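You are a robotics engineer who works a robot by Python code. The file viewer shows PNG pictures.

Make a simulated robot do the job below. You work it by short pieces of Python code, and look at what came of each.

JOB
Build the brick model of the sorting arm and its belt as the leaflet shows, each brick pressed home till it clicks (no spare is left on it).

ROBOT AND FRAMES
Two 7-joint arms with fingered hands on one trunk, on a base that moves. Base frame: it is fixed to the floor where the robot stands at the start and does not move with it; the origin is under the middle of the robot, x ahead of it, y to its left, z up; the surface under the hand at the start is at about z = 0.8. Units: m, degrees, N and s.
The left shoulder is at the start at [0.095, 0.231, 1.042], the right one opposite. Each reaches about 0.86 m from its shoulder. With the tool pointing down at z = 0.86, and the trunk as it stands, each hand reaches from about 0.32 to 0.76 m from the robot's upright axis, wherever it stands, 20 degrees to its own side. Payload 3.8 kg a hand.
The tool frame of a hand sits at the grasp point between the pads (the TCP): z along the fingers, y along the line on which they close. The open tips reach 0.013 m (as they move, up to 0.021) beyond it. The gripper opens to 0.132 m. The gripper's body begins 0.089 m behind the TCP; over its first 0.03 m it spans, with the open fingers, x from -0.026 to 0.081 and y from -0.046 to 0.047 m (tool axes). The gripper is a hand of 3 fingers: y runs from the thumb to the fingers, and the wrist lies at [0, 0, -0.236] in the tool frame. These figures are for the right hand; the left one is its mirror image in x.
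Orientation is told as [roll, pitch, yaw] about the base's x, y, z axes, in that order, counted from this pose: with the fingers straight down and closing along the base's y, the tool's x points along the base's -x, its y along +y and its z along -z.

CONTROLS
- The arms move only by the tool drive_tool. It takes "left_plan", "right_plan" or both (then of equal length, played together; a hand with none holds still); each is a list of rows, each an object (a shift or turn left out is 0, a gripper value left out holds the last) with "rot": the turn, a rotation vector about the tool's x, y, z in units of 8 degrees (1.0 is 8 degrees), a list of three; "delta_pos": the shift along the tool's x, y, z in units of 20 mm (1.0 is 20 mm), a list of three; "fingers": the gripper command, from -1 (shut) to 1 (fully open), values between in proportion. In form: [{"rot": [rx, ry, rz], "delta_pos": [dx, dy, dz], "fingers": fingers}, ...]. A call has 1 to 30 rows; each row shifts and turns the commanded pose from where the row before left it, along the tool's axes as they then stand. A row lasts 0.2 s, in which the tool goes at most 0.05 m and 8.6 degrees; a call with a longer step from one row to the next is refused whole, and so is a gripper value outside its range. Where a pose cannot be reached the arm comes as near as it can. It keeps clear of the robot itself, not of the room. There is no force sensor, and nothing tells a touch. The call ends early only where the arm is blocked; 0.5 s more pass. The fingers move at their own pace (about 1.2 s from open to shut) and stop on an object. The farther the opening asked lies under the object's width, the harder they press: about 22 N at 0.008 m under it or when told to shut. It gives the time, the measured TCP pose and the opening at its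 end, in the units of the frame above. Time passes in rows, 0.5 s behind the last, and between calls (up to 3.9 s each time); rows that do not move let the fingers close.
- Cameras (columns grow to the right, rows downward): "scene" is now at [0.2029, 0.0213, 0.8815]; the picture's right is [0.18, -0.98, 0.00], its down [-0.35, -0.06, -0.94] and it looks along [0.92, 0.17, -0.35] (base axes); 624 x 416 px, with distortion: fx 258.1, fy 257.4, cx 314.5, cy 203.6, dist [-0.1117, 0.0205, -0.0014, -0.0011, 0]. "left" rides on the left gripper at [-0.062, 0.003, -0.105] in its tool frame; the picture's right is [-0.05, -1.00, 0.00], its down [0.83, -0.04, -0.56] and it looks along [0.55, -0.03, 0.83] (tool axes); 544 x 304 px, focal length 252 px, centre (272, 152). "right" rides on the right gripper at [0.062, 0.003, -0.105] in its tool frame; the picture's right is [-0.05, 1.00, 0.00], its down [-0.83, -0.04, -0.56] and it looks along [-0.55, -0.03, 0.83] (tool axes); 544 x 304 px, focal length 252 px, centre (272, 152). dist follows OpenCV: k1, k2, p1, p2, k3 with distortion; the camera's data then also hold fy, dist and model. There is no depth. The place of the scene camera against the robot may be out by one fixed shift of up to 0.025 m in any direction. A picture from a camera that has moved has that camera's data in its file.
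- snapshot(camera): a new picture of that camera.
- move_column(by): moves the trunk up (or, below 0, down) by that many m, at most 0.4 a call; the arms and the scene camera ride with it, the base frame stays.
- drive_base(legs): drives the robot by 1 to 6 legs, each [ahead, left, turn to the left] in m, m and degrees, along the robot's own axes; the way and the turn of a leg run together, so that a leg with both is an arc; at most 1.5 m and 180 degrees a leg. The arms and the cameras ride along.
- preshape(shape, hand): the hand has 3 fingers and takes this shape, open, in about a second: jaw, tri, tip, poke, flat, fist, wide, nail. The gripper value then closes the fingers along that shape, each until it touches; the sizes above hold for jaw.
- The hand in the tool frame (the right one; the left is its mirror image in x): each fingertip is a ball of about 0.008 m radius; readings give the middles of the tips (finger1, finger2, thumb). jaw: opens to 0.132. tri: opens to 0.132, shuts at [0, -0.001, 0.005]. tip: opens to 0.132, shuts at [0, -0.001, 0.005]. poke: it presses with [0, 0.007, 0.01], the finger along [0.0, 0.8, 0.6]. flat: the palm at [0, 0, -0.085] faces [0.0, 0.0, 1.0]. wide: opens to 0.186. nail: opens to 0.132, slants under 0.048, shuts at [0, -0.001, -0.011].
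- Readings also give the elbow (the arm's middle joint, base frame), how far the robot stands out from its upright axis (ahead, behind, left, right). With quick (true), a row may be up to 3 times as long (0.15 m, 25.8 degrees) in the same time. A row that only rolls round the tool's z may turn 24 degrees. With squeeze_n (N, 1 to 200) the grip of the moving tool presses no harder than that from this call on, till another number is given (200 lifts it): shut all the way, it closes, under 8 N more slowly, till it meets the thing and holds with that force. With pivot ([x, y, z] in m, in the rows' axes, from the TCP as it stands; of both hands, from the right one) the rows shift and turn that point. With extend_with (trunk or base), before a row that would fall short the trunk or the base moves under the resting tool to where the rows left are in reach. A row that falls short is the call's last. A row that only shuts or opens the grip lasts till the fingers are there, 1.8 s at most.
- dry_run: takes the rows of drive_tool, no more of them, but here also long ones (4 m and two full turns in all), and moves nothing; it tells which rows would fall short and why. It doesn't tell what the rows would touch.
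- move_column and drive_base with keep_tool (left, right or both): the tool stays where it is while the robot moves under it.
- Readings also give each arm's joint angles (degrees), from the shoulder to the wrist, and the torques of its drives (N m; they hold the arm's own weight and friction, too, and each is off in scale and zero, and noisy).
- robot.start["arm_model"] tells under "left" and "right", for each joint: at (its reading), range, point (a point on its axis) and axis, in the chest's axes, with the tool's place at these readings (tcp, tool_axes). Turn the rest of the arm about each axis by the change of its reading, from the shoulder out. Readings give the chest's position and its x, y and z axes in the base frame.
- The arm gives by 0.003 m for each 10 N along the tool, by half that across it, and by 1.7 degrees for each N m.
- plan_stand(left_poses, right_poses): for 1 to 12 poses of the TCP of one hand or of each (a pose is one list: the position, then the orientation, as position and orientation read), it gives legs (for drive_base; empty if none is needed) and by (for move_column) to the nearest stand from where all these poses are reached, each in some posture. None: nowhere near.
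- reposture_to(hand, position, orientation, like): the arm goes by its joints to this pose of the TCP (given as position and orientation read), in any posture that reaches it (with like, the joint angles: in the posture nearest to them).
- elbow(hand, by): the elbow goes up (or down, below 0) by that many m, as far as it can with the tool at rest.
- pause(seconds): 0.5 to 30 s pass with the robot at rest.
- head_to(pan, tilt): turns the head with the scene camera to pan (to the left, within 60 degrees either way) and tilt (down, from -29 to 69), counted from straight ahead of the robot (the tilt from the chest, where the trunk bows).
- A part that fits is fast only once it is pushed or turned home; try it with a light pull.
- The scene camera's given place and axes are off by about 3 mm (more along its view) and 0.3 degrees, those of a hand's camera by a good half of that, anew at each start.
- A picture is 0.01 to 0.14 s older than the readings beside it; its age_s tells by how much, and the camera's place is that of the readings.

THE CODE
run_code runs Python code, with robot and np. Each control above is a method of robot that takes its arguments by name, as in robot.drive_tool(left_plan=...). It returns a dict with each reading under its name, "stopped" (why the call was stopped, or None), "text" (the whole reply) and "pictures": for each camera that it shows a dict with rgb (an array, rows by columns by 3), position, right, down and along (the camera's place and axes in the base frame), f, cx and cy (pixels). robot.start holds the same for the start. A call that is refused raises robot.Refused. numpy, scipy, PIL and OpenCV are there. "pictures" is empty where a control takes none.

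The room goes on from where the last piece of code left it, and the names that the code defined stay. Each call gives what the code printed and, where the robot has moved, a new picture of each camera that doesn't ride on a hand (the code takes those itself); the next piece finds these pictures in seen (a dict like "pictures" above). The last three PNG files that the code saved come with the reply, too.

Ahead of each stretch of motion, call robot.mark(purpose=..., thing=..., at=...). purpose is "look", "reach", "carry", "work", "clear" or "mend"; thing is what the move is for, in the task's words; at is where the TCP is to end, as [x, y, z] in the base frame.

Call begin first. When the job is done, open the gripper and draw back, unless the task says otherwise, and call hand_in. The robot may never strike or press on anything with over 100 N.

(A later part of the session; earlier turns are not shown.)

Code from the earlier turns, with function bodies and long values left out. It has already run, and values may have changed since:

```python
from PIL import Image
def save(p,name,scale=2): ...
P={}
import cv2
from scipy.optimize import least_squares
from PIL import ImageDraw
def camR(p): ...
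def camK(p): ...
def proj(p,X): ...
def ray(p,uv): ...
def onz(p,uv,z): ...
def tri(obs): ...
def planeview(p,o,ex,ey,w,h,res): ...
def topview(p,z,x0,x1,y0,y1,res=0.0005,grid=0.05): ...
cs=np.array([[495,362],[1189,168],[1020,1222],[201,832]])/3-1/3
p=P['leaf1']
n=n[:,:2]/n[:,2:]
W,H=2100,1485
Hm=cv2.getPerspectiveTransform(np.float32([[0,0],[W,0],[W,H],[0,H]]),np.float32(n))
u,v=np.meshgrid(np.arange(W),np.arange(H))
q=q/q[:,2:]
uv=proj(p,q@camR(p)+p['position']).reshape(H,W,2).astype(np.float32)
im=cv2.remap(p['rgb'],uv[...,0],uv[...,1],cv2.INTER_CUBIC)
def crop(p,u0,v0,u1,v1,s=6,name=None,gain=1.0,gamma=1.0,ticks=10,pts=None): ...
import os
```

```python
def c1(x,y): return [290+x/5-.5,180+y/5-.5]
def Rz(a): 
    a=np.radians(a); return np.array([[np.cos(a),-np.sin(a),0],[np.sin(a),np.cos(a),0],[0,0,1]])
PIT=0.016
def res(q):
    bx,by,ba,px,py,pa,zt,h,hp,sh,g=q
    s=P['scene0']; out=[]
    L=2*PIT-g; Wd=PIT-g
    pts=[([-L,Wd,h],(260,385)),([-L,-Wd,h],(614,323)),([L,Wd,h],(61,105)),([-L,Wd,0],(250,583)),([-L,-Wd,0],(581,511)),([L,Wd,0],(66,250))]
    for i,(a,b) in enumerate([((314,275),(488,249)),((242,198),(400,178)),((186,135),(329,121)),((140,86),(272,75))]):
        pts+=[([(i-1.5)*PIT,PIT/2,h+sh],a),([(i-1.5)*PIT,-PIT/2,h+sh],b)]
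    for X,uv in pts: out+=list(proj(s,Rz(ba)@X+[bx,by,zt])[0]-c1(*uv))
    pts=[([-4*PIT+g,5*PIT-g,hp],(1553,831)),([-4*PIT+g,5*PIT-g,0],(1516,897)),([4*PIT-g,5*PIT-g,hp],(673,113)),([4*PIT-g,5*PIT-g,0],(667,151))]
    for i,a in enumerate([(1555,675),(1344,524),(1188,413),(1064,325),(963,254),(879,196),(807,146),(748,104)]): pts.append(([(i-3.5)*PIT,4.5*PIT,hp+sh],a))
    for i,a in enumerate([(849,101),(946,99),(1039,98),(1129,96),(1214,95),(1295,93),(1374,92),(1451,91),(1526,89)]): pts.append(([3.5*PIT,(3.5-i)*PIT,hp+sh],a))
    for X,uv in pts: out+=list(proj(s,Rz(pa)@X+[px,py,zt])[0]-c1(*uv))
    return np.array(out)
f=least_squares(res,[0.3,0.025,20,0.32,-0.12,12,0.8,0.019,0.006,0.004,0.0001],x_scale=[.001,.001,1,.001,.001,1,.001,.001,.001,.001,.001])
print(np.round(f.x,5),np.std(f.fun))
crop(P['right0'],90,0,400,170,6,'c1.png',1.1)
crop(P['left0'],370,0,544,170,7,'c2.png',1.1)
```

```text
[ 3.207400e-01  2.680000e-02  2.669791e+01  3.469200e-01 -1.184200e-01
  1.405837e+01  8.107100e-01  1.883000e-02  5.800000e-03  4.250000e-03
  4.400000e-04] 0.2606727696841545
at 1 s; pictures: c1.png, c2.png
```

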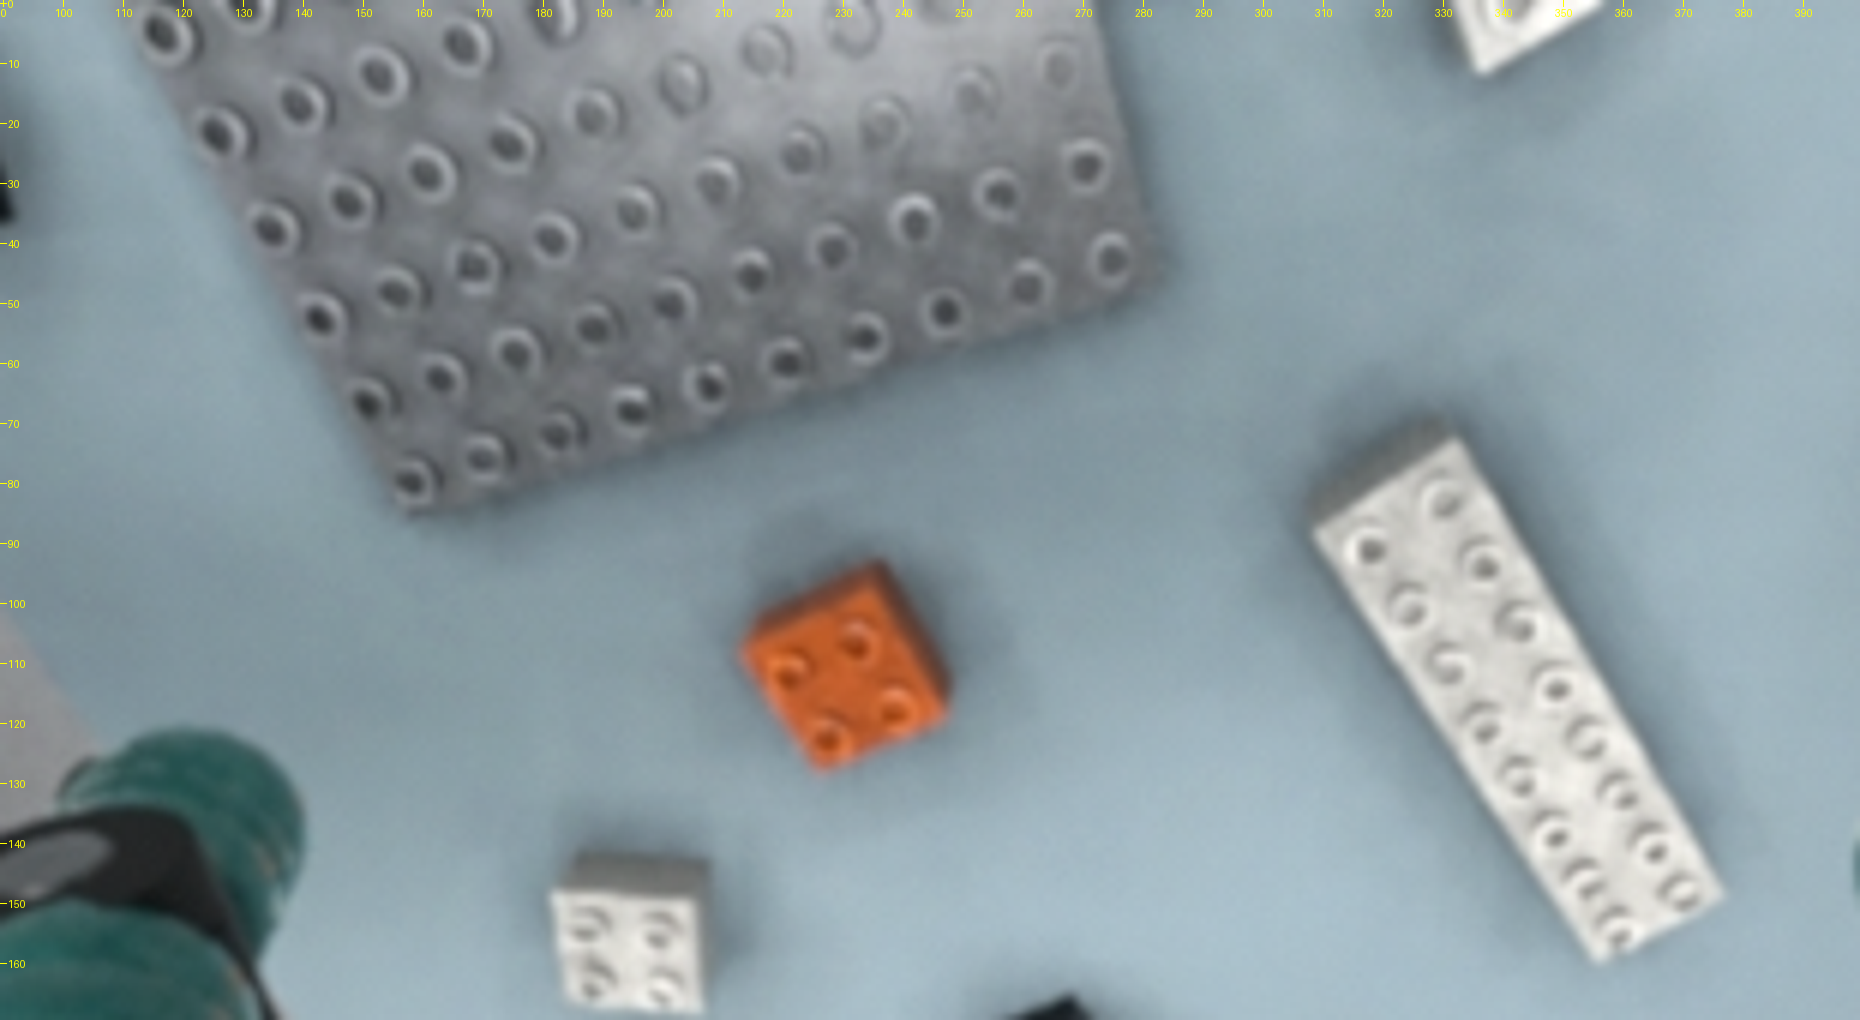

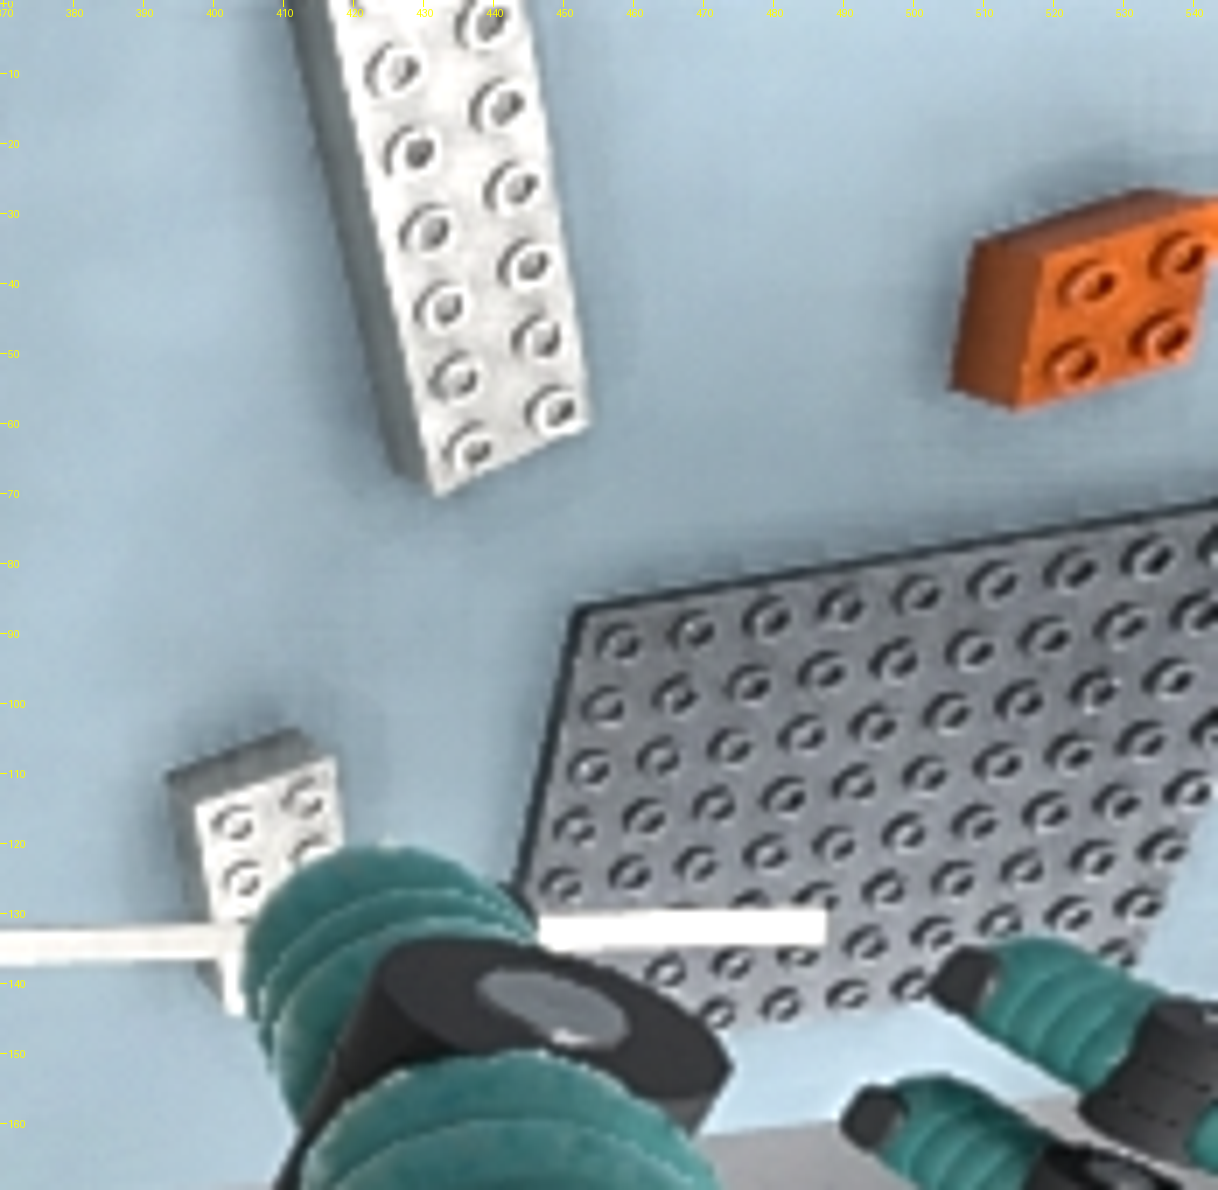

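```python
lib = r'''
import numpy as np, cv2, copy
from PIL import Image, ImageDraw
from scipy.spatial.transform import Rotation as Rot
from scipy.optimize import least_squares
from scipy.ndimage import map_coordinates, gaussian_filter
DIM=dict(g=0.0002,sh=0.0044,ro=0.0047,ri=0.0029,H=0.0192,HP=0.0064,hs=0.004,HB=0.0064)
class Part:
    def __init__(s,name,nx,ny,kind='b',t=(0,0,0),yaw=0):
        s.name=name; s.nx=nx; s.ny=ny; s.kind=kind; s.t=np.array(t,float); s.R=Rz(yaw)
    @property
    def h(s): return {'b':DIM['H'],'s':DIM['H'],'p':DIM['HP'],'B':DIM['HB']}[s.kind]
    @property
    def yaw(s): return np.degrees(np.arctan2(s.R[1,0],s.R[0,0]))
    def copy(s): return copy.deepcopy(s)
    def __repr__(s): return '%s t=%s yaw=%.2f tilt=%s'%(s.name,np.round(s.t,4),s.yaw,np.round(np.degrees(s.R[:2,2]),2))
    def studs(s):
        nx=1 if s.kind=='s' else s.nx
        return np.array([[(i-(s.nx-1)/2)*PIT,(j-(s.ny-1)/2)*PIT] for i in range(nx) for j in range(s.ny)])
    def half(s): return s.nx*PIT/2-DIM['g'], s.ny*PIT/2-DIM['g']
    def planes(s):
        a,b=s.half(); P=[[1,0,0,a],[-1,0,0,a],[0,1,0,b],[0,-1,0,b],[0,0,1,s.h],[0,0,-1,0]]
        if s.kind=='s':
            n=np.array([s.h-DIM['hs'],0,a]); n/=np.linalg.norm(n); P.append([n[0],0,n[2],n[2]*s.h])
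        return np.array(P,float)
    def lines(s):
        a,b=s.half(); h=s.h
        prof=[(-a,0),(a,0),(a,h),(-a,h)] if s.kind!='s' else [(-a,0),(a,0),(a,DIM['hs']),(0,h),(-a,h)]
        L=[]
        for i,(x,z) in enumerate(prof):
            x2,z2=prof[(i+1)%len(prof)]
            L.append(([x,-b,z],[x,b,z]))
            for y in (-b,b): L.append(([x,y,z],[x2,y,z2]))
        return np.array(L,float)
    def samples(s,step=0.002,nc=14):
        X=[];T=[];K=[]
        for A,B in s.lines():
            l=np.linalg.norm(B-A); n=max(1,int(round(s._len(A,B)/step))-1)
            f=(np.arange(n)+1)/(n+1)
            X.append(A+f[:,None]*(B-A)); T.append(np.tile((B-A)/l,(n,1))); K+=[0 if max(A[2],B[2])>0 else 3]*n
        an=np.arange(nc)*2*np.pi/nc; c=np.c_[np.cos(an),np.sin(an),0*an]; t=np.c_[-np.sin(an),np.cos(an),0*an]
        for x,y in s.studs():
            for k,(r,z) in {1:(DIM['ro'],s.h+DIM['sh']),2:(DIM['ri'],s.h+DIM['sh']),4:(DIM['ro'],s.h)}.items():
                X.append(c*r+[x,y,z]); T.append(t); K+=[k]*nc
        return np.vstack(X),np.vstack(T),np.array(K)
    def _len(s,A,B):
        d=np.abs(B-A)
        if d[0]==0 and d[1]==0: return 0.019 if d[2]>0.012 else 0.006
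        return np.ceil((np.hypot(d[0],d[1])-0.002)/0.016)*0.016
    def w(s,X): return np.asarray(X)@s.R.T+s.t
    def blocks(s,o,Xw,eps=0.00012):
        o=(np.asarray(o)-s.t)@s.R; X=(Xw-s.t)@s.R; d=X-o
        P=s.planes(); num=P[:,3]-eps-P[:,:3]@o; den=d@P[:,:3].T
        den=np.where(np.abs(den)<1e-12,1e-12,den); tt=num/den
        t0=np.where(den<0,tt,-9).max(1); t1=np.where(den>0,tt,9).min(1)
        hit=(np.maximum(t0,0)<np.minimum(t1,1))
        dz=np.where(np.abs(d[:,2])<1e-9,1e-9,d[:,2])
        ta=(s.h-0.001-o[2])/dz; tb=(s.h+DIM['sh']-eps-o[2])/dz
        lo=np.maximum(np.minimum(ta,tb),0); hi=np.minimum(np.maximum(ta,tb),1)
        m=np.where((lo<hi)&~hit)[0]
        if len(m):
            S=s.studs()-o[:2]; dd=d[m,:2]; tc=(dd@S.T)/np.maximum((dd*dd).sum(1),1e-12)[:,None]
            tc=np.clip(tc,lo[m,None],hi[m,None])
            dist=np.hypot(tc*dd[:,:1]-S[:,0],tc*dd[:,1:]-S[:,1])
            hit[m]|=(dist<DIM['ro']-eps).any(1)
        return hit
def fingermask(p,dil=3):
    a=cv2.GaussianBlur(p['rgb'],(0,0),1.0); hsv=cv2.cvtColor(a,cv2.COLOR_RGB2HSV)
    m=((hsv[...,0]>76)&(hsv[...,0]<101)&(hsv[...,1]>95)&(hsv[...,2]>22)).astype(np.uint8)
    m=cv2.morphologyEx(m,cv2.MORPH_OPEN,np.ones((3,3),np.uint8))
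    m=cv2.morphologyEx(m,cv2.MORPH_CLOSE,np.ones((9,9),np.uint8))
    return cv2.dilate(m,np.ones((2*dil+1,2*dil+1),np.uint8))>0
def prep(p):
    if '_I' not in p:
        p['_I']=(p['rgb'].astype(np.float32)/255+0.02)**0.75*255
        p['_m']=fingermask(p)
    return p
def visible(p,part,others=(),kinds=None,usemask=True):
    prep(p); X,T,K=part.samples(); Xw=part.w(X); uv=proj(p,Xw); H,W=p['rgb'].shape[:2]
    ok=(uv[:,0]>3)&(uv[:,0]<W-4)&(uv[:,1]>3)&(uv[:,1]<H-4)
    if 'dist' in p:
        c=(Xw-p['position'])@camR(p).T; ok&=np.hypot(c[:,0],c[:,1])<2.2*c[:,2]
    if kinds is not None: ok&=np.isin(K,kinds)
    i=np.where(ok)[0]
    if usemask: i=i[~p['_m'][np.round(uv[i,1]).astype(int),np.round(uv[i,0]).astype(int)]]
    for q in [part]+[o for o in others if o is not part]:
        if len(i): i=i[~q.blocks(p['position'],Xw[i])]
    return i,X,T,K
def normals(p,Xw,Tw):
    uv=proj(p,Xw); t=proj(p,Xw+Tw*1e-4)-uv; t/=np.linalg.norm(t,axis=1,keepdims=True)+1e-12
    return uv,np.c_[-t[:,1],t[:,0]]
def measure(p,part,others=(),r=2.0,kinds=None,thr=2.0):
    i,X,T,K=visible(p,part,others,kinds)
    if len(i)==0: return dict(i=i,X=X[i],uv=np.zeros((0,2)),n=np.zeros((0,2)),w=np.zeros(0),K=K[i])
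    uv,n=normals(p,part.w(X[i]),T[i]@part.R.T)
    st=0.25; s=np.arange(-r-1.5,r+1.51,st); tv=np.c_[n[:,1],-n[:,0]]
    pr=0
    for o in (-0.7,0,0.7):
        G=uv[:,None]+s[None,:,None]*n[:,None]+o*tv[:,None]
        pr=pr+cv2.remap(p['_I'],G[...,0].astype(np.float32),G[...,1].astype(np.float32),cv2.INTER_CUBIC,borderMode=cv2.BORDER_REPLICATE)/3
    g=gaussian_filter(pr,(0,0.45/st,0),order=(0,1,0),mode='nearest')/st
    g=np.sqrt((g*g).mean(2))
    pk=np.zeros_like(g,bool); pk[:,1:-1]=(g[:,1:-1]>g[:,:-2])&(g[:,1:-1]>=g[:,2:]); pk&=(np.abs(s)<=r)[None]&(g>thr)
    sc=np.where(pk,np.sqrt(g)*np.exp(-0.5*(s/(0.6*r))**2)[None],0); j=np.clip(sc.argmax(1),1,len(s)-2); a=np.arange(len(i))
    ok=sc[a,j]>0; g0,g1,g2=g[a,j-1],g[a,j],g[a,j+1]
    off=s[j]+st*0.5*(g0-g2)/np.minimum(g0-2*g1+g2,-1e-9)
    w=np.clip(g1/8,0,1)*np.array([1,0.8,0.7,0.6,0.4])[K[i]]
    return dict(i=i[ok],X=X[i][ok],uv=(uv+off[:,None]*n)[ok],n=n[ok],w=w[ok],K=K[i][ok],nvis=len(i))
def mres(p,m,R,t): return ((proj(p,m['X']@R.T+t)-m['uv'])*m['n']).sum(1)*m['w']
def moved(part,d):
    q=part.copy(); q.t=part.t+np.array(d[:3])*1e-3; q.R=Rot.from_rotvec(np.radians(d[3:6])).as_matrix()@part.R; return q
def movegroup(parts,d,c):
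    Rm=Rot.from_rotvec(np.radians(d[3:6])).as_matrix(); out=[]
    for a in parts:
        q=copy.copy(a); q.t=Rm@(a.t-c)+c+np.array(d[:3])*1e-3; q.R=Rm@a.R; out.append(q)
    return out
def gradmaps(p,sig):
    prep(p); k='_g%.1f'%sig
    if k not in p:
        gx=gaussian_filter(p['_I'],(sig,sig,0),order=(0,1,0)); gy=gaussian_filter(p['_I'],(sig,sig,0),order=(1,0,0))
        p[k]=np.dstack([(gx*gx).mean(2),(gx*gy).mean(2),(gy*gy).mean(2)])*(~p['_m'])[...,None]
    return p[k]
def coarse(ps,parts,others=(),rng=6,step=1.0,arng=6,astep=2,sig=1.0,maxn=500):
    c=parts[0].t.copy(); ds=np.arange(-rng,rng+.01,step)*1e-3; D=np.array([[a,b,0] for a in ds for b in ds]); best=(-1,)
    V=[]
    for p in ps:
        Xs=[];Ts=[];Ws=[]
        for q in parts:
            i,X,T,K=visible(p,q,list(parts)+list(others),usemask=False); Xs.append(q.w(X[i])); Ts.append(T[i]@q.R.T); Ws.append(np.array([1,.4,.3,.8,.2])[K[i]])
        X=np.vstack(Xs);T=np.vstack(Ts);W=np.concatenate(Ws)
        if len(X)==0: continue
        if len(X)>maxn: k=np.random.RandomState(0).choice(len(X),maxn,replace=False,p=W/W.sum()); X,T,W=X[k],T[k],W[k]
        V.append((p,X,T,W))
    for an in np.arange(-arng,arng+.01,astep):
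        sc=np.zeros(len(D))
        for p,X,T,W in V:
            Xw=(X-c)@Rz(an).T+c; _,n=normals(p,Xw,T@Rz(an).T)
            uv=proj(p,(Xw[None]+D[:,None]).reshape(-1,3)).reshape(len(D),-1,2).astype(np.float32)
            G=cv2.remap(gradmaps(p,sig),uv[...,0],uv[...,1],cv2.INTER_LINEAR)
            gn=G[...,0]*n[:,0]**2+2*G[...,1]*n[:,0]*n[:,1]+G[...,2]*n[:,1]**2; gt=G[...,0]+G[...,2]-gn
            sc+=((np.maximum(gn,0)+1)**0.25-(np.maximum(gt,0)+1)**0.25)@W
        j=sc.argmax()
        if sc[j]>best[0] or len(best)==1: best=(sc[j],D[j]*1e3,an)
    return movegroup(parts,[*best[1],0,0,best[2]],c)
def fit(ps,parts,others=(),dof=(0,1,5),rs=(3,2,1.5,1.2),prior=None,kinds=None,verbose=True):
    c=parts[0].t.copy(); d=np.zeros(6); dof=list(dof); cur=parts
    for r in rs:
        M=[(p,k,measure(p,q,list(cur)+list(others),r,kinds)) for p in ps for k,q in enumerate(cur)]
        M=[m for m in M if len(m[2]['w'])]
        def f(x):
            e=d.copy(); e[dof]=x; g=movegroup(parts,e,c)
            return np.concatenate([mres(p,m,g[k].R,g[k].t) for p,k,m in M]+[np.zeros(0) if prior is None else np.repeat(x/np.array(prior)*0.1,100)])
        s=least_squares(f,d[dof],loss='soft_l1',f_scale=0.3); d[dof]=s.x; cur=movegroup(parts,d,c)
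    n=sum(len(m['w']) for _,_,m in M); nv=sum(m['nvis'] for _,_,m in M)
    try: sd=np.sqrt(np.diag(np.linalg.inv(s.jac.T@s.jac)))*0.5
    except Exception: sd=np.zeros(len(dof))
    if verbose: print(' fit',cur[0],'n=%d/%d rms=%.2f'%(n,nv,np.sqrt(np.mean(s.fun[:n]**2))),'sd',np.round(sd,2))
    return cur
def overlay(p,parts,name=None,s=4,box=None,focus=None,gain=1.0,gamma=0.8,pad=15):
    U=[];
    for q in parts:
        i,X,T,K=visible(p,q,parts,kinds=(0,1,2,3)); U.append(proj(p,q.w(X[i])) if len(i) else np.zeros((0,2)))
    A=np.vstack(U); H,W=p['rgb'].shape[:2]
    if box is None:
        F=A if focus is None else np.vstack([proj(p,q.w(q.lines().reshape(-1,3))) for q in focus])
        box=[int(max(0,F[:,0].min()-pad)),int(max(0,F[:,1].min()-pad)),int(min(W,F[:,0].max()+pad)),int(min(H,F[:,1].max()+pad))] if len(F) else [0,0,W,H]
    return crop(p,*box,s,name,gain,gamma,20,A)
def hcat(ims,name):
    W=sum(i.width for i in ims); H=max(i.height for i in ims); o=Image.new('RGB',(W,H)); x=0
    for i in ims: o.paste(i,(x,0)); x+=i.width
    o.save(name)
'''
open('lib.py','w').write(lib); exec(lib)
import time; t0=time.time()
base=Part('base',8,10,'B',(0.3469,-0.1184,0.8107),14.06); w1=Part('w1',4,2,'b',(0.3207,0.0268,0.8107),26.7)
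s0=P['scene0']
b_s=fit([s0],[base],dof=range(6))[0]; w_s=fit([s0],[w1],dof=range(6))[0]
print(time.time()-t0)
overlay(s0,[b_s,w_s],'c1.png',5)
b0=Part('base',8,10,'B',(0.325,-0.123,0.8),14.0)
ims=[]
for k in ['right0','left0']:
    b=coarse([P[k]],[b0]); b=fit([P[k]],b,dof=(0,1,2,5)); b=fit([P[k]],b,dof=range(6)); ims.append(overlay(P[k],b,None,5))
hcat(ims,'c2.png')
```

```text
fit base t=[ 0.3475 -0.1191  0.8098] yaw=13.97 tilt=[-0.26 -0.06] n=1746/1808 rms=0.29 sd [0.12 0.09 0.05 0.03 0.03 0.03]
 fit w1 t=[0.3222 0.0267 0.8096] yaw=26.81 tilt=[-0.43  0.04] n=401/415 rms=0.23 sd [0.2  0.06 0.09 0.14 0.12 0.1 ]
0.3028883934020996
 fit base t=[ 0.3251 -0.1175  0.8011] yaw=13.39 tilt=[0. 0.] n=1572/1703 rms=0.29 sd [0.05 0.08 0.22 0.05]
 fit base t=[ 0.325  -0.1174  0.8015] yaw=13.42 tilt=[ 0.42 -0.28] n=1568/1702 rms=0.29 sd [0.08 0.09 0.35 0.23 0.28 0.06]
 fit base t=[ 0.33   -0.1181  0.7986] yaw=13.11 tilt=[0. 0.] n=2668/2846 rms=0.34 sd [0.14 0.33 0.35 0.06]
 fit base t=[ 0.3284 -0.1218  0.7948] yaw=13.53 tilt=[0.09 0.86] n=2683/2854 rms=0.34 sd [0.22 0.52 0.52 0.11 0.12 0.06]
at 1 s; pictures: c1.png, c2.png
```

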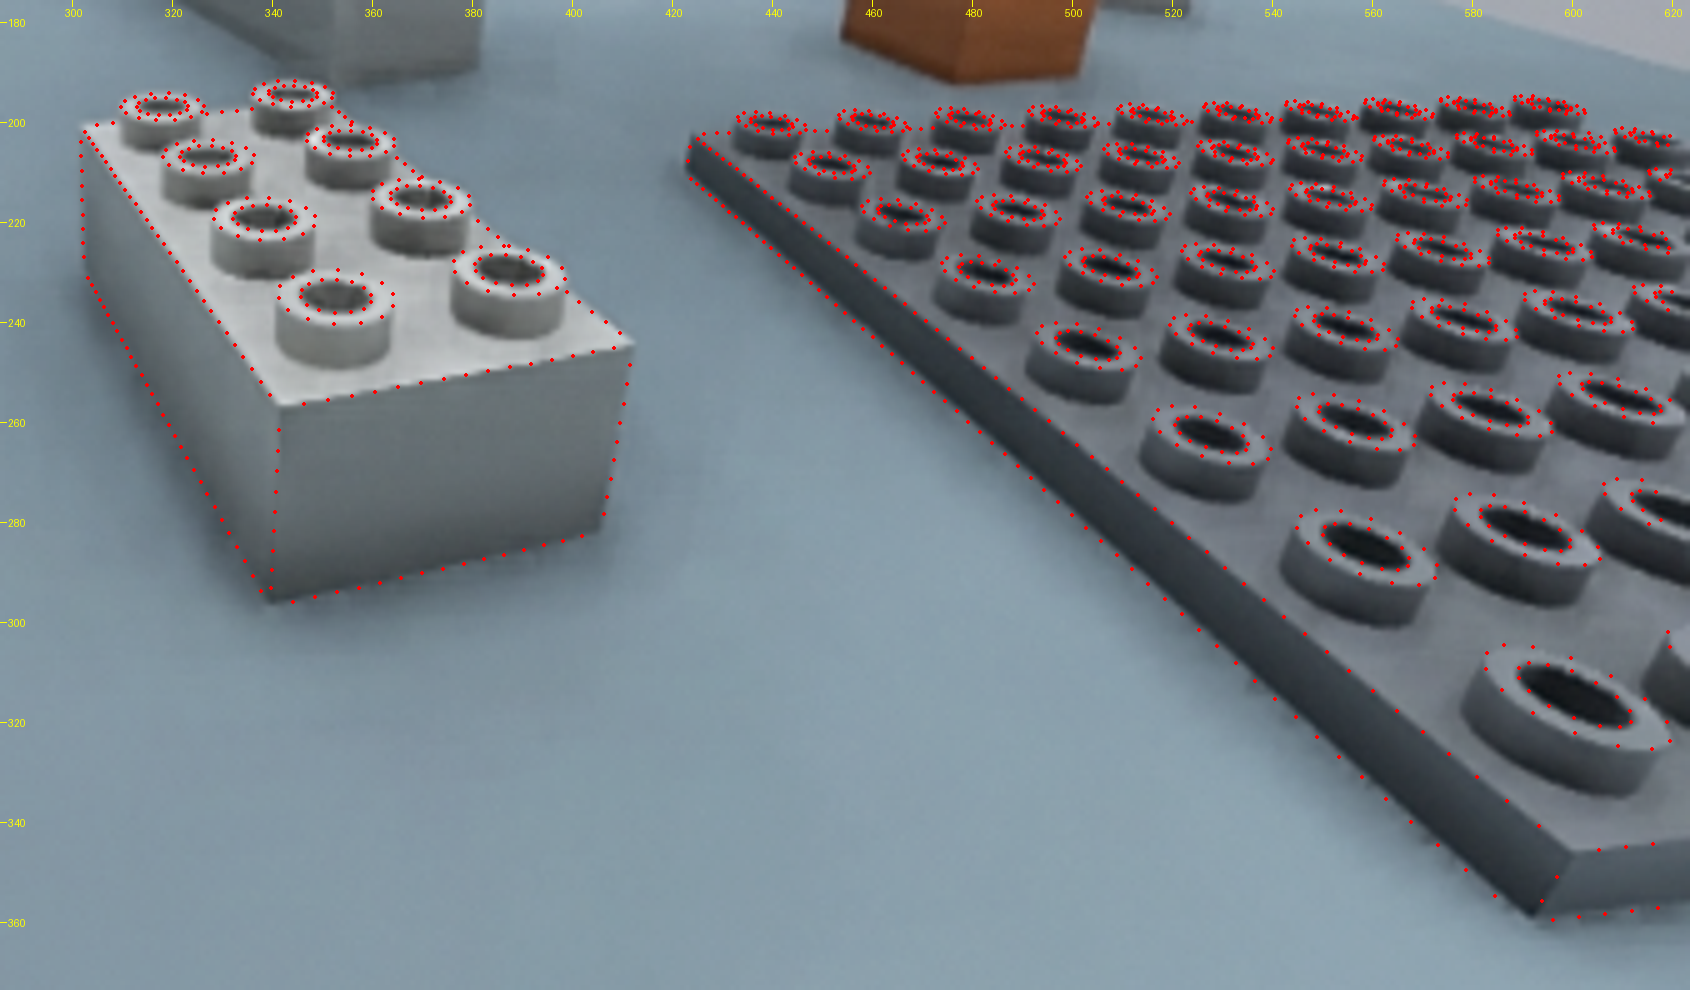

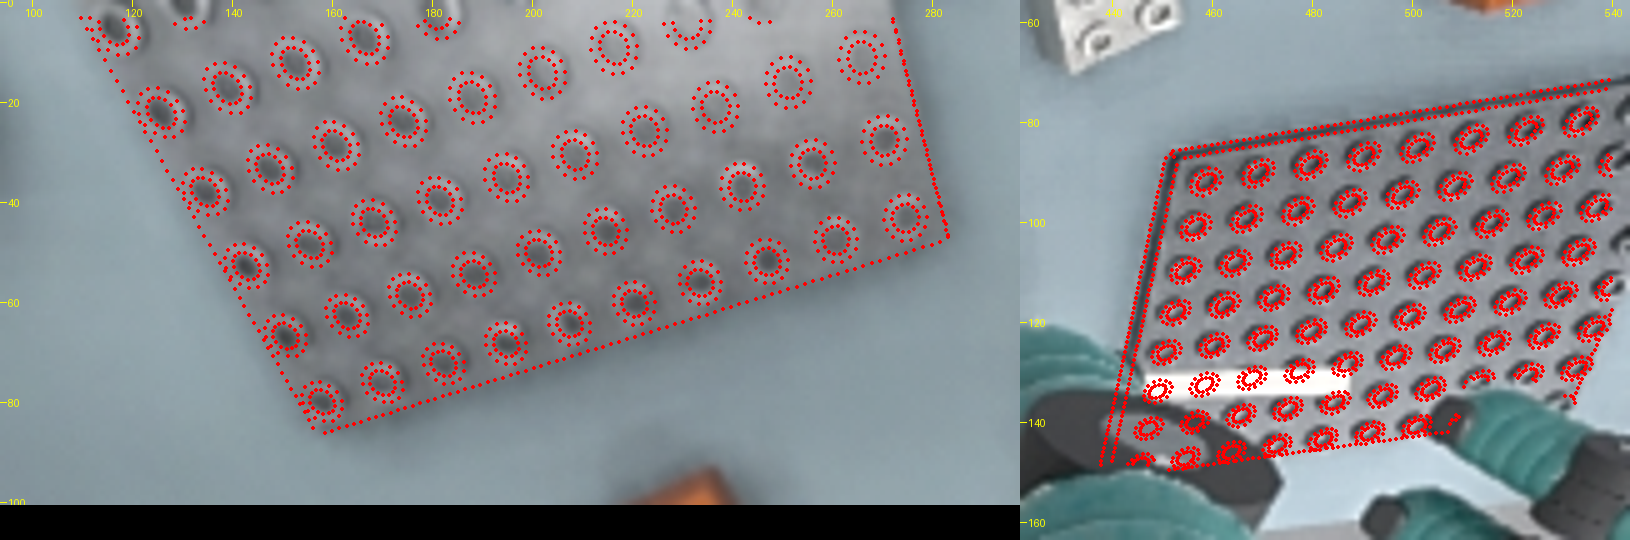

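```python
def fitdims(items,keys):
    # items: list of [p,part]
    for it in range(3):
        M=[measure(p,q,(),1.2) for p,q in items]
        def f(x):
            for k,v in zip(keys,x): DIM[k]=v*1e-3
            out=[]
            for j,((p,q),m) in enumerate(zip(items,M)):
                g=moved(q,x[len(keys)+6*j:len(keys)+6*j+6]); X=g.samples()[0][m['i']]
                out.append(((proj(p,g.w(X))-m['uv'])*m['n']).sum(1)*m['w'])
            return np.concatenate(out)
        s=least_squares(f,[DIM[k]*1e3 for k in keys]+[0]*6*len(items),loss='soft_l1',f_scale=0.3); f(s.x)
        for j in range(len(items)): items[j][1]=moved(items[j][1],s.x[len(keys)+6*j:len(keys)+6*j+6])
        print({k:round(DIM[k]*1e3,2) for k in keys},np.std(s.fun))
    return items
it=fitdims([[s0,w_s]],['g','sh','ro','ri','H']); print(it[0][1])
it=fitdims([[s0,b_s]],['g','sh','ro','ri','HB']); print(it[0][1])
AM=robot.start['arm_model']
def fk(side,q,full=False):
    m=AM[side]; R=np.eye(3); t=np.zeros(3); pts=[]; axs=[]
    for k in range(7):
        p=np.array(m['point'][k]); a=np.array(m['axis'][k]); a=a/np.linalg.norm(a)
        pts.append(R@p+t); axs.append(R@a)
        Rk=Rot.from_rotvec(a*np.radians(q[k]-m['at'][k])).as_matrix()
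        t=t+R@(p-Rk@p); R=R@Rk
    T=R@np.array(m['tcp'])+t; Rt=R@np.array(m['tool_axes']).T
    return (T,Rt,np.array(pts),np.array(axs)) if full else (T,Rt)
R0=np.diag([-1.,1,-1])
def toolR(o): return Rot.from_euler('xyz',o,degrees=True).as_matrix()@R0
def toolO(R): return Rot.from_matrix(R@R0).as_euler('xyz',degrees=True)
st=robot.start; C=np.array(st['chest axes']).T; c0=np.array(st['chest position'])
for s_ in ['left','right']:
    T,Rt,pts,ax=fk(s_,st[s_+'_joint angles'],True); print(C@T+c0,toolO(C@Rt)); print(np.round(pts@C.T+c0,3))
print(robot.plan_stand(right_poses=[[0.3,0.027,0.815,0,0,27],[0.325,-0.118,0.83,0,0,13],[0.325,-0.118,0.96,0,0,103],[0.755,-0.085,0.815,0,0,0],[0.655,0.185,0.815,0,0,0]]))
```

```text
{'g': np.float64(0.21), 'sh': np.float64(4.19), 'ro': np.float64(4.63), 'ri': np.float64(2.72), 'H': np.float64(19.11)} 0.18616800679182643
{'g': np.float64(0.21), 'sh': np.float64(4.18), 'ro': np.float64(4.63), 'ri': np.float64(2.71), 'H': np.float64(19.11)} 0.19169606364522251
{'g': np.float64(0.21), 'sh': np.float64(4.18), 'ro': np.float64(4.63), 'ri': np.float64(2.7), 'H': np.float64(19.11)} 0.19192706526138006
w1 t=[0.3217 0.0268 0.8101] yaw=26.76 tilt=[-0.37 -0.01]
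{'g': np.float64(0.08), 'sh': np.float64(4.08), 'ro': np.float64(4.62), 'ri': np.float64(2.7), 'HB': np.float64(5.98)} 0.27184766591997517
{'g': np.float64(0.11), 'sh': np.float64(4.07), 'ro': np.float64(4.63), 'ri': np.float64(2.71), 'HB': np.float64(5.98)} 0.251099617321539
{'g': np.float64(0.12), 'sh': np.float64(4.08), 'ro': np.float64(4.64), 'ri': np.float64(2.71), 'HB': np.float64(5.97)} 0.24675593585771743
base t=[ 0.3467 -0.1186  0.8108] yaw=13.86 tilt=[-0.14 -0.03]
[0.43360484 0.27144174 1.09794599] [-0.02181305  0.00645658  0.12142971]
[[0.068 0.173 1.015]
 [0.094 0.23  1.042]
 [0.137 0.307 1.083]
 [0.256 0.466 1.193]
 [0.324 0.418 1.248]
 [0.434 0.272 1.334]
 [0.434 0.272 1.279]]
[ 0.36980642 -0.03882766  1.00122811] [-0.06367167 -0.22446801 -0.09392397]
[[ 0.068 -0.175  1.015]
 [ 0.098 -0.235  1.032]
 [ 0.189 -0.262  1.048]
 [ 0.407 -0.302  1.101]
 [ 0.414 -0.216  1.152]
 [ 0.369 -0.039  1.238]
 [ 0.369 -0.039  1.183]]
{'stopped': None, 'text': 'legs: [[0.0, -0.225, 0.0], [0.0, 0.0, 90.0]]\nby: -0.2', 'legs': [[0.0, -0.225, 0.0], [0.0, 0.0, 90.0]], 'by': -0.2, 'pictures': {}}
at 1 s; pictures: scene
```

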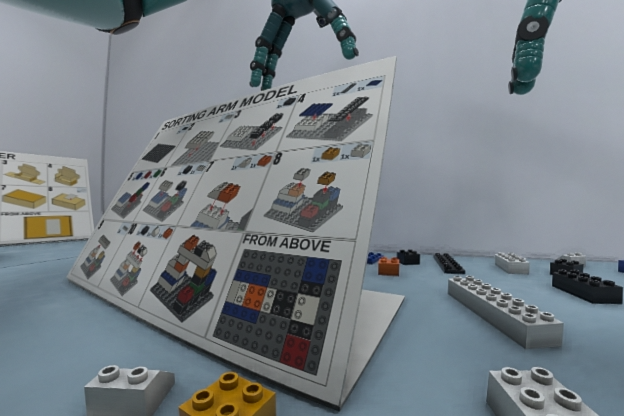

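```python
DIM.update(g=0.00015,sh=0.0042,ro=0.00464,ri=0.0027,H=0.0192,HB=0.0060)
for pose in [[0.755,-0.085,0.815,0,0,0],[0.72,-0.165,0.815,0,0,30],[0.68,0.015,0.815,0,0,15],[0.655,0.185,0.815,0,0,30],[0.3,0.027,0.815,0,0,27],[0.3,0.027,0.815,0,0,117],[0.325,-0.118,0.83,0,0,13],[0.325,-0.118,0.83,0,0,103],[0.325,-0.118,0.83,0,0,-77],[0.325,-0.118,0.97,0,0,103],[0.235,0.157,0.815,0,0,0],[0.33,-0.25,0.815,0,0,0]]:
    print(pose,'R',robot.plan_stand(right_poses=[pose])['text'].replace('\n',' '),'| L',robot.plan_stand(left_poses=[pose])['text'].replace('\n',' '))
def ik(side,pos,ori,c0=c0,C=C,q0=None,n=12,seed=0):
    rg=np.array(AM[side]['range'],float); Rt=C.T@toolR(ori); T=C.T@(np.array(pos)-c0); rs=np.random.RandomState(seed); out=[]
    def f(q):
        t,R=fk(side,q); return np.r_[(t-T)*1000,Rot.from_matrix(R@Rt.T).as_rotvec()*300]
    for k in range(n):
        q=np.clip(q0,rg[:,0]+.01,rg[:,1]-.01) if (q0 is not None and k==0) else rs.uniform(rg[:,0],rg[:,1])
        s=least_squares(f,q,bounds=(rg[:,0],rg[:,1]),max_nfev=40)
        out.append((np.linalg.norm(s.fun),s.x))
    return sorted(out,key=lambda a:a[0])
```

```text
[0.755, -0.085, 0.815, 0, 0, 0] R legs: [[0.15, 0.075, 0.0], [0.0, 0.0, 15.0]] by: 0.1 | L legs: [[0.075, -0.075, 0.0], [0.0, 0.0, -60.0]] by: 0.1
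[0.72, -0.165, 0.815, 0, 0, 30] R legs: [[0.075, -0.075, 0.0], [0.0, 0.0, 15.0]] by: 0.0 | L legs: [[0.075, -0.375, 0.0], [0.0, 0.0, -15.0]] by: 0.0
[0.68, 0.015, 0.815, 0, 0, 15] R legs: [[0.15, 0.075, 0.0]] by: 0.1 | L legs: [[0.0, 0.0, -30.0]] by: 0.0
[0.655, 0.185, 0.815, 0, 0, 30] R legs: [[0.0, 0.15, 0.0], [0.0, 0.0, 30.0]] by: 0.0 | L legs: [[0.075, -0.075, 0.0]] by: 0.0
[0.3, 0.027, 0.815, 0, 0, 27] R legs: [] by: 0.0 | L legs: [] by: 0.0
[0.3, 0.027, 0.815, 0, 0, 117] R legs: [] by: 0.0 | L legs: [] by: 0.0
[0.325, -0.118, 0.83, 0, 0, 13] R legs: [] by: 0.0 | L legs: [] by: 0.1
[0.325, -0.118, 0.83, 0, 0, 103] R legs: [] by: 0.0 | L legs: [] by: 0.1
[0.325, -0.118, 0.83, 0, 0, -77] R legs: [] by: 0.0 | L legs: [] by: 0.1
[0.325, -0.118, 0.97, 0, 0, 103] R legs: [] by: 0.0 | L legs: [] by: -0.1
[0.235, 0.157, 0.815, 0, 0, 0] R legs: [] by: 0.0 | L legs: [[-0.075, 0.0, 0.0]] by: 0.0
[0.33, -0.25, 0.815, 0, 0, 0] R legs: [] by: 0.0 | L legs: [[0.0, -0.075, 0.0]] by: 0.1
at 1 s; pictures: scene
```

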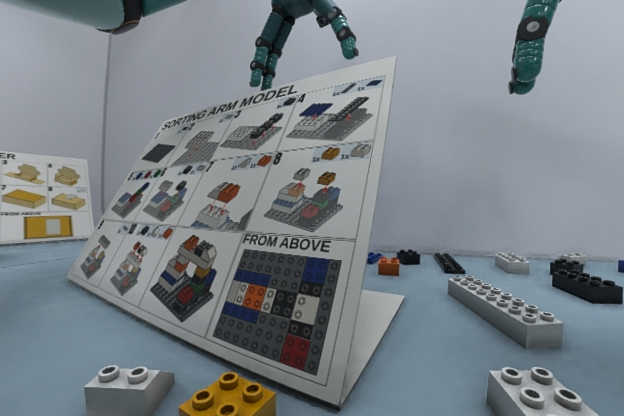

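```python
_A={s:(np.array(AM[s]['point']),np.array(AM[s]['axis'])/np.linalg.norm(AM[s]['axis'],axis=1,keepdims=True),np.array(AM[s]['at']),np.array(AM[s]['tcp']),np.array(AM[s]['tool_axes']).T,np.array(AM[s]['range'],float)) for s in AM}
def fkb(side,Q):
    p,a,at,tcp,Rt,rg=_A[side]; n=len(Q); R=np.tile(np.eye(3),(n,1,1)); t=np.zeros((n,3)); pts=[];ax=[]
    for k in range(7):
        pts.append(R@p[k]+t); ax.append(R@a[k]); Rk=Rot.from_rotvec(np.radians(Q[:,k]-at[k])[:,None]*a[k]).as_matrix()
        t=t+np.einsum('nij,nj->ni',R,p[k]-Rk@p[k]); R=R@Rk
    return R@tcp+t,R@Rt,np.stack(pts,1),np.stack(ax,1)
def ikb(side,T,Rt,Q,it=60):
    rg=_A[side][5]; Q=Q.copy()
    for i in range(it):
        t,R,pts,ax=fkb(side,Q); e=np.c_[T-t,0.3*Rot.from_matrix(Rt@R.transpose(0,2,1)).as_rotvec()]
        J=np.concatenate([np.cross(ax,t[:,None]-pts),0.3*ax],2).transpose(0,2,1)
        for _ in range(2):
            dq=(J.transpose(0,2,1)@np.linalg.solve(J@J.transpose(0,2,1)+1e-4*np.eye(6),e[...,None]))[...,0]
            lock=((Q<=rg[:,0]+1e-6)&(dq<0))|((Q>=rg[:,1]-1e-6)&(dq>0)); J=J*(~lock)[:,None,:]
        dq=np.degrees(dq); dq/=np.maximum(1,np.abs(dq).max(1,keepdims=True)/15); Q=np.clip(Q+dq,rg[:,0],rg[:,1])
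    return Q,np.linalg.norm(e,axis=1),pts
for dz in [0,0.08,0.15]:
  for z,yaw in [(0.815,13),(0.97,13)]:
    xs=np.arange(0.8,0.19,-0.04); ys=np.arange(0.4,-0.41,-0.05)
    G=np.array([[x,y,z-dz] for x in xs for y in ys]); rows=[]
    ok={}
    for side in ['left','right']:
        Q,e,_=ikb(side,(G-c0)@C,C.T@toolR([0,0,yaw]),np.tile(_A[side][2],(len(G),1)))
        ok[side]=(e<0.001).reshape(len(xs),-1)
    print('dz',dz,'z',z)
    for i,x in enumerate(xs): print('%.2f'%x,''.join('L' if v else '.' for v in ok['left'][i]),' ',''.join('R' if v else '.' for v in ok['right'][i]))
```

```text
dz 0 z 0.815
0.80 .................   .................
0.76 .................   .................
0.72 ...LL............   ............RR...
0.68 LLLLLLLL.........   .........RRRRRRRR
0.64 LLLLLLLLLL.......   .......RRRRRRRRRR
0.60 LLLLLLLLLLL......   ......RRRRRRRRRRR
0.56 LLLLLLLLLLLL.....   .....RRRRRRRRRRRR
0.52 LLLLLLLLLLLLL....   ....RRRRRRRRRRRRR
0.48 LLLLLLLLLLLLLL...   ...RRRRRRRRRRRRRR
0.44 LLLLLLLLLLLLLL...   ...RRRRRRRRRRRRRR
0.40 LLLLLLLLLLLLLLL..   ..RRRRRRRRRRRRRRR
0.36 LLLLLLLLLLLLLLL..   ..RRRRRRRRRRRRRRR
0.32 LL....LLLLLLLLL..   ..RRRRRRRRR...RRR
0.28 L......LLLLLLLL..   ..RRRRRRRR.....RR
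0.24 ........LLLLLLL..   ..RRRRRRR........
0.20 ........LLLLLLL..   ..RRRRRRR........
dz 0 z 0.97
0.80 .................   .................
0.76 .................   .................
0.72 .................   .................
0.68 .LLLLLL..........   ..........RRRRRR.
0.64 LLLLLLLLL........   ........RRRRRRRRR
0.60 LLLLLLLLLL.......   .......RRRRRRRRRR
0.56 LLLLLLLLLLLL.....   ......RRRRRRRRRRR
0.52 LLLLLLLLLLLL.....   .....RRRRRRRRRRRR
0.48 LLLLLLLLLLLLL....   ....RRRRRRRRRRRRR
0.44 LLLLLLLLLLLLLL...   ...RRRRRRRRRRRRRR
0.40 LLLLLLLLLLLLLL...   ...RRRRRRRRRRRRRR
0.36 LLLLLLLLLLLLLLL..   ..RRRRRRRRRRRRRRR
0.32 LLLLLLLLLLLLLLL..   ..RRRRRRRRRRRRRRR
0.28 LLLLLLLLLLLLLLL..   ..RRRRRRRRRRRRRRR
0.24 LL....LLLLLLLLL..   ..RRRRRRRRR...RRR
0.20 L......LLLLLLLLL.   .RRRRRRRRR.....RR
dz 0.08 z 0.815
0.80 .................   .................
0.76 .................   .................
0.72 .................   .................
0.68 LLLLLLLL.........   .........RRRRRRRR
0.64 LLLLLLLLLL.......   .......RRRRRRRRRR
0.60 LLLLLLLLLLL......   ......RRRRRRRRRRR
0.56 LLLLLLLLLLLL.....   .....RRRRRRRRRRRR
0.52 LLLLLLLLLLLLL....   ....RRRRRRRRRRRRR
0.48 LLLLLLLLLLLLLL...   ...RRRRRRRRRRRRRR
0.44 LLLLLLLLLLLLLL...   ...RRRRRRRRRRRRRR
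0.40 LLLLLLLLLLLLLLL..   ..RRRRRRRRRRRRRRR
0.36 LLLLLLLLLLLLLLL..   ..RRRRRRRRRRRRRRR
0.32 LL...LLLLLLLLLL..   ..RRRRRRRRRR..RRR
0.28 L......LLLLLLLL..   ..RRRRRRRR.....RR
0.24 ........LLLLLLL..   ..RRRRRRR.......R
0.20 ........LLLLLLL..   ..RRRRRRR........
dz 0.08 z 0.97
0.80 .................   .................
0.76 .................   .................
0.72 .................   .................
0.68 LLLLLLLL.........   .........RRRRRRRR
0.64 LLLLLLLLLL.......   .......RRRRRRRRRR
0.60 LLLLLLLLLLL......   ......RRRRRRRRRRR
0.56 LLLLLLLLLLLL.....   .....RRRRRRRRRRRR
0.52 LLLLLLLLLLLLL....   ....RRRRRRRRRRRRR
0.48 LLLLLLLLLLLLLL...   ...RRRRRRRRRRRRRR
0.44 LLLLLLLLLLLLLL...   ...RRRRRRRRRRRRRR
0.40 LLLLLLLLLLLLLLL..   ..RRRRRRRRRRRRRRR
0.36 LLLLLLLLLLLLLLL..   ..RRRRRRRRRRRRRRR
0.32 LLLLLLLLLLLLLLL..   ..RRRRRRRRRRRRRRR
0.28 L.....LLLLLLLLL..   ..RRRRRRRRR...RRR
0.24 .......LLLLLLLLL.   .RRRRRRRRR......R
0.20 ........LLLLLLLL.   .RRRRRRRR........
dz 0.15 z 0.815
0.80 .................   .................
0.76 .................   .................
0.72 .................   .................
0.68 LLLLLLLL.........   ..........RRRRRRR
0.64 LLLLLLLLL........   ........RRRRRRRRR
0.60 LLLLLLLLLLL......   ......RRRRRRRRRRR
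0.56 LLLLLLLLLLLL.....   .....RRRRRRRRRRRR
0.52 LLLLLLLLLLLLL....   ....RRRRRRRRRRRRR
0.48 LLLLLLLLLLLLL....   ....RRRRRRRRRRRRR
0.44 LLLLLLLLLLLLLL...   ...RRRRRRRRRRRRRR
0.40 LLLLLLLLLLLLLL...   ...RRRRRRRRRRRRRR
0.36 LLLLLLLLLLLLLLL..   ..RRRRRRRRRRRRRRR
0.32 LLLLLLLLLLLLLLL..   ..RRRRRRRRRRRRRRR
0.28 LL....LLLLLLLLL..   ..RRRRRRRRR....RR
0.24 L......LLLLLLLL..   ..RRRRRRRR.....RR
0.20 .......LLLLLLLL..   ...RRRRRR.......R
dz 0.15 z 0.97
0.80 .................   .................
0.76 .................   .................
0.72 ...LL............   ............RR...
0.68 LLLLLLLL.........   .........RRRRRRRR
0.64 LLLLLLLLLL.......   .......RRRRRRRRRR
0.60 LLLLLLLLLLL......   ......RRRRRRRRRRR
0.56 LLLLLLLLLLLL.....   .....RRRRRRRRRRRR
0.52 LLLLLLLLLLLLL....   ....RRRRRRRRRRRRR
0.48 LLLLLLLLLLLLLL...   ...RRRRRRRRRRRRRR
0.44 LLLLLLLLLLLLLL...   ...RRRRRRRRRRRRRR
0.40 LLLLLLLLLLLLLLL..   ..RRRRRRRRRRRRRRR
0.36 LLLLLLLLLLLLLLL..   ..RRRRRRRRRRRRRRR
0.32 LL....LLLLLLLLL..   ..RRRRRRRRR...RRR
0.28 L......LLLLLLLL..   ..RRRRRRRR.....RR
0.24 ........LLLLLLL..   ..RRRRRRR........
0.20 ........LLLLLLL..   ..RRRRRRR........
at 1 s; pictures: none, as the robot has not moved
```

```python
SOFF=np.array([-0.0215,0.001,-0.0098])
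def fixs(p):
    q=dict(p); q['position']=np.array(p['position'])+SOFF; return q
l1=fixs(P['leaf1']); s0f=fixs(P['scene0'])
print('top right',tri([(l1,cs[1]),(P['left0'],np.array([487.3,131.5]))]))
print('bottom',onz(l1,cs[2:],0.802),onz(s0f,[[153,256]],0.8))
print('back corners',onz(P['left0'],[[366,14],[71,24]],0.802))
d=ray(l1,cs[0])[0]; 
for z in [1.06,1.07,1.08,1.09]: print(onz(l1,cs[0],z),onz(l1,cs[1],z))
# bricks behind leaflet, rough
print('orange',onz(s0f,[[240,156],[261,156]],0.8),'blueplate',onz(s0f,[[205.5,149]],0.8),'black',onz(s0f,[[268,147.5],[285,147]],0.8))
```

```text
top right (array([0.43074117, 0.14388656, 1.07311414]), [array([-0.7,  1.4]), array([2.6, 1.7])])
bottom [[0.27813808 0.12862955 0.802     ]
 [0.23874341 0.57424675 0.802     ]] [[0.27550601 0.12640745 0.8       ]]
back corners [[0.46873717 0.14212587 0.802     ]
 [0.43366768 0.55884212 0.802     ]]
[[0.36820013 0.523637   1.06      ]] [[0.40639075 0.13607585 1.06      ]]
[[0.38233712 0.55498885 1.07      ]] [[0.42314354 0.14088241 1.07      ]]
[[0.39647412 0.5863407  1.08      ]] [[0.43989633 0.14568898 1.08      ]]
[[0.41061111 0.61769255 1.09      ]] [[0.45664912 0.15049554 1.09      ]]
orange [[0.55830952 0.2126137  0.8       ]
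 [0.56283755 0.17886314 0.8       ]] blueplate [[0.6215988  0.31542061 0.8       ]] black [[0.65203503 0.20009839 0.8       ]
 [0.66302791 0.16961072 0.8       ]]
at 1 s; pictures: none, as the robot has not moved
```

```python
robot.mark(purpose="look", thing="bricks and base plate", at=[0.37,-0.038,1.0])
r=robot.move_column(by=0.15, keep_tool='right')
print(r['text'])
for c in ['scene','left','right']:
    p=robot.snapshot(camera=c)['pictures'][c]; P[c+'1']=p; save(p,c+'1.png',3 if c=='scene' else 2)
print(P['scene1']['position'],P['scene1']['along'])
```

```text
clock: 4.2
left_position: [0.4346, 0.2733, 1.2477]
left_orientation: [-0.2, 0.1, -0.1]
left_width: 0.1319
left_shape: jaw
left_fingertips: [[-0.0118, 0.0741, 0.0048], [0.0114, 0.0745, 0.0047], [0.0007, -0.0747, 0.0044]]
left_joint angles: [119.0, 73.3, -70.0, 85.8, -64.4, 115.4, -44.1]
left_joint torques: [13.13, -0.13, 6.2, -0.19, -0.06, -0.05, 0.04]
left_elbow: [0.2333, 0.4431, 1.3417]
right_position: [0.3712, -0.0369, 0.9998]
right_orientation: [0.0, 0.0, 0.0]
right_width: 0.1319
right_shape: jaw
right_fingertips: [[0.012, 0.0738, 0.0049], [-0.0123, 0.0746, 0.0049], [-0.0004, -0.0748, 0.004]]
right_joint angles: [91.9, 41.1, -62.5, 112.6, 93.1, -98.3, 0.5]
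right_joint torques: [14.37, 4.17, 7.28, 0.14, 0.01, 0.02, 0.07]
right_elbow: [0.342, -0.3331, 1.1941]
trunk travel left (down, up): [-0.475, 0.007]
robot x, y, heading: [-0.0002, 0.0007, -0.1]
stands out: [0.522, 0.28, 0.511, 0.392]
chest position: [-0.0093, -0.0001, 1.1771]
chest axes: [[0.9862, 0.0, -0.1656], [0.0, 1.0, 0.0], [0.1656, 0.0, 0.9862]]
head pan, tilt: [34.4, -0.1]
[0.2029 0.065  1.1045] [0.8252 0.5649 0.0016]
at 4 s; pictures: scene, scene1.png, left1.png, right1.png
```

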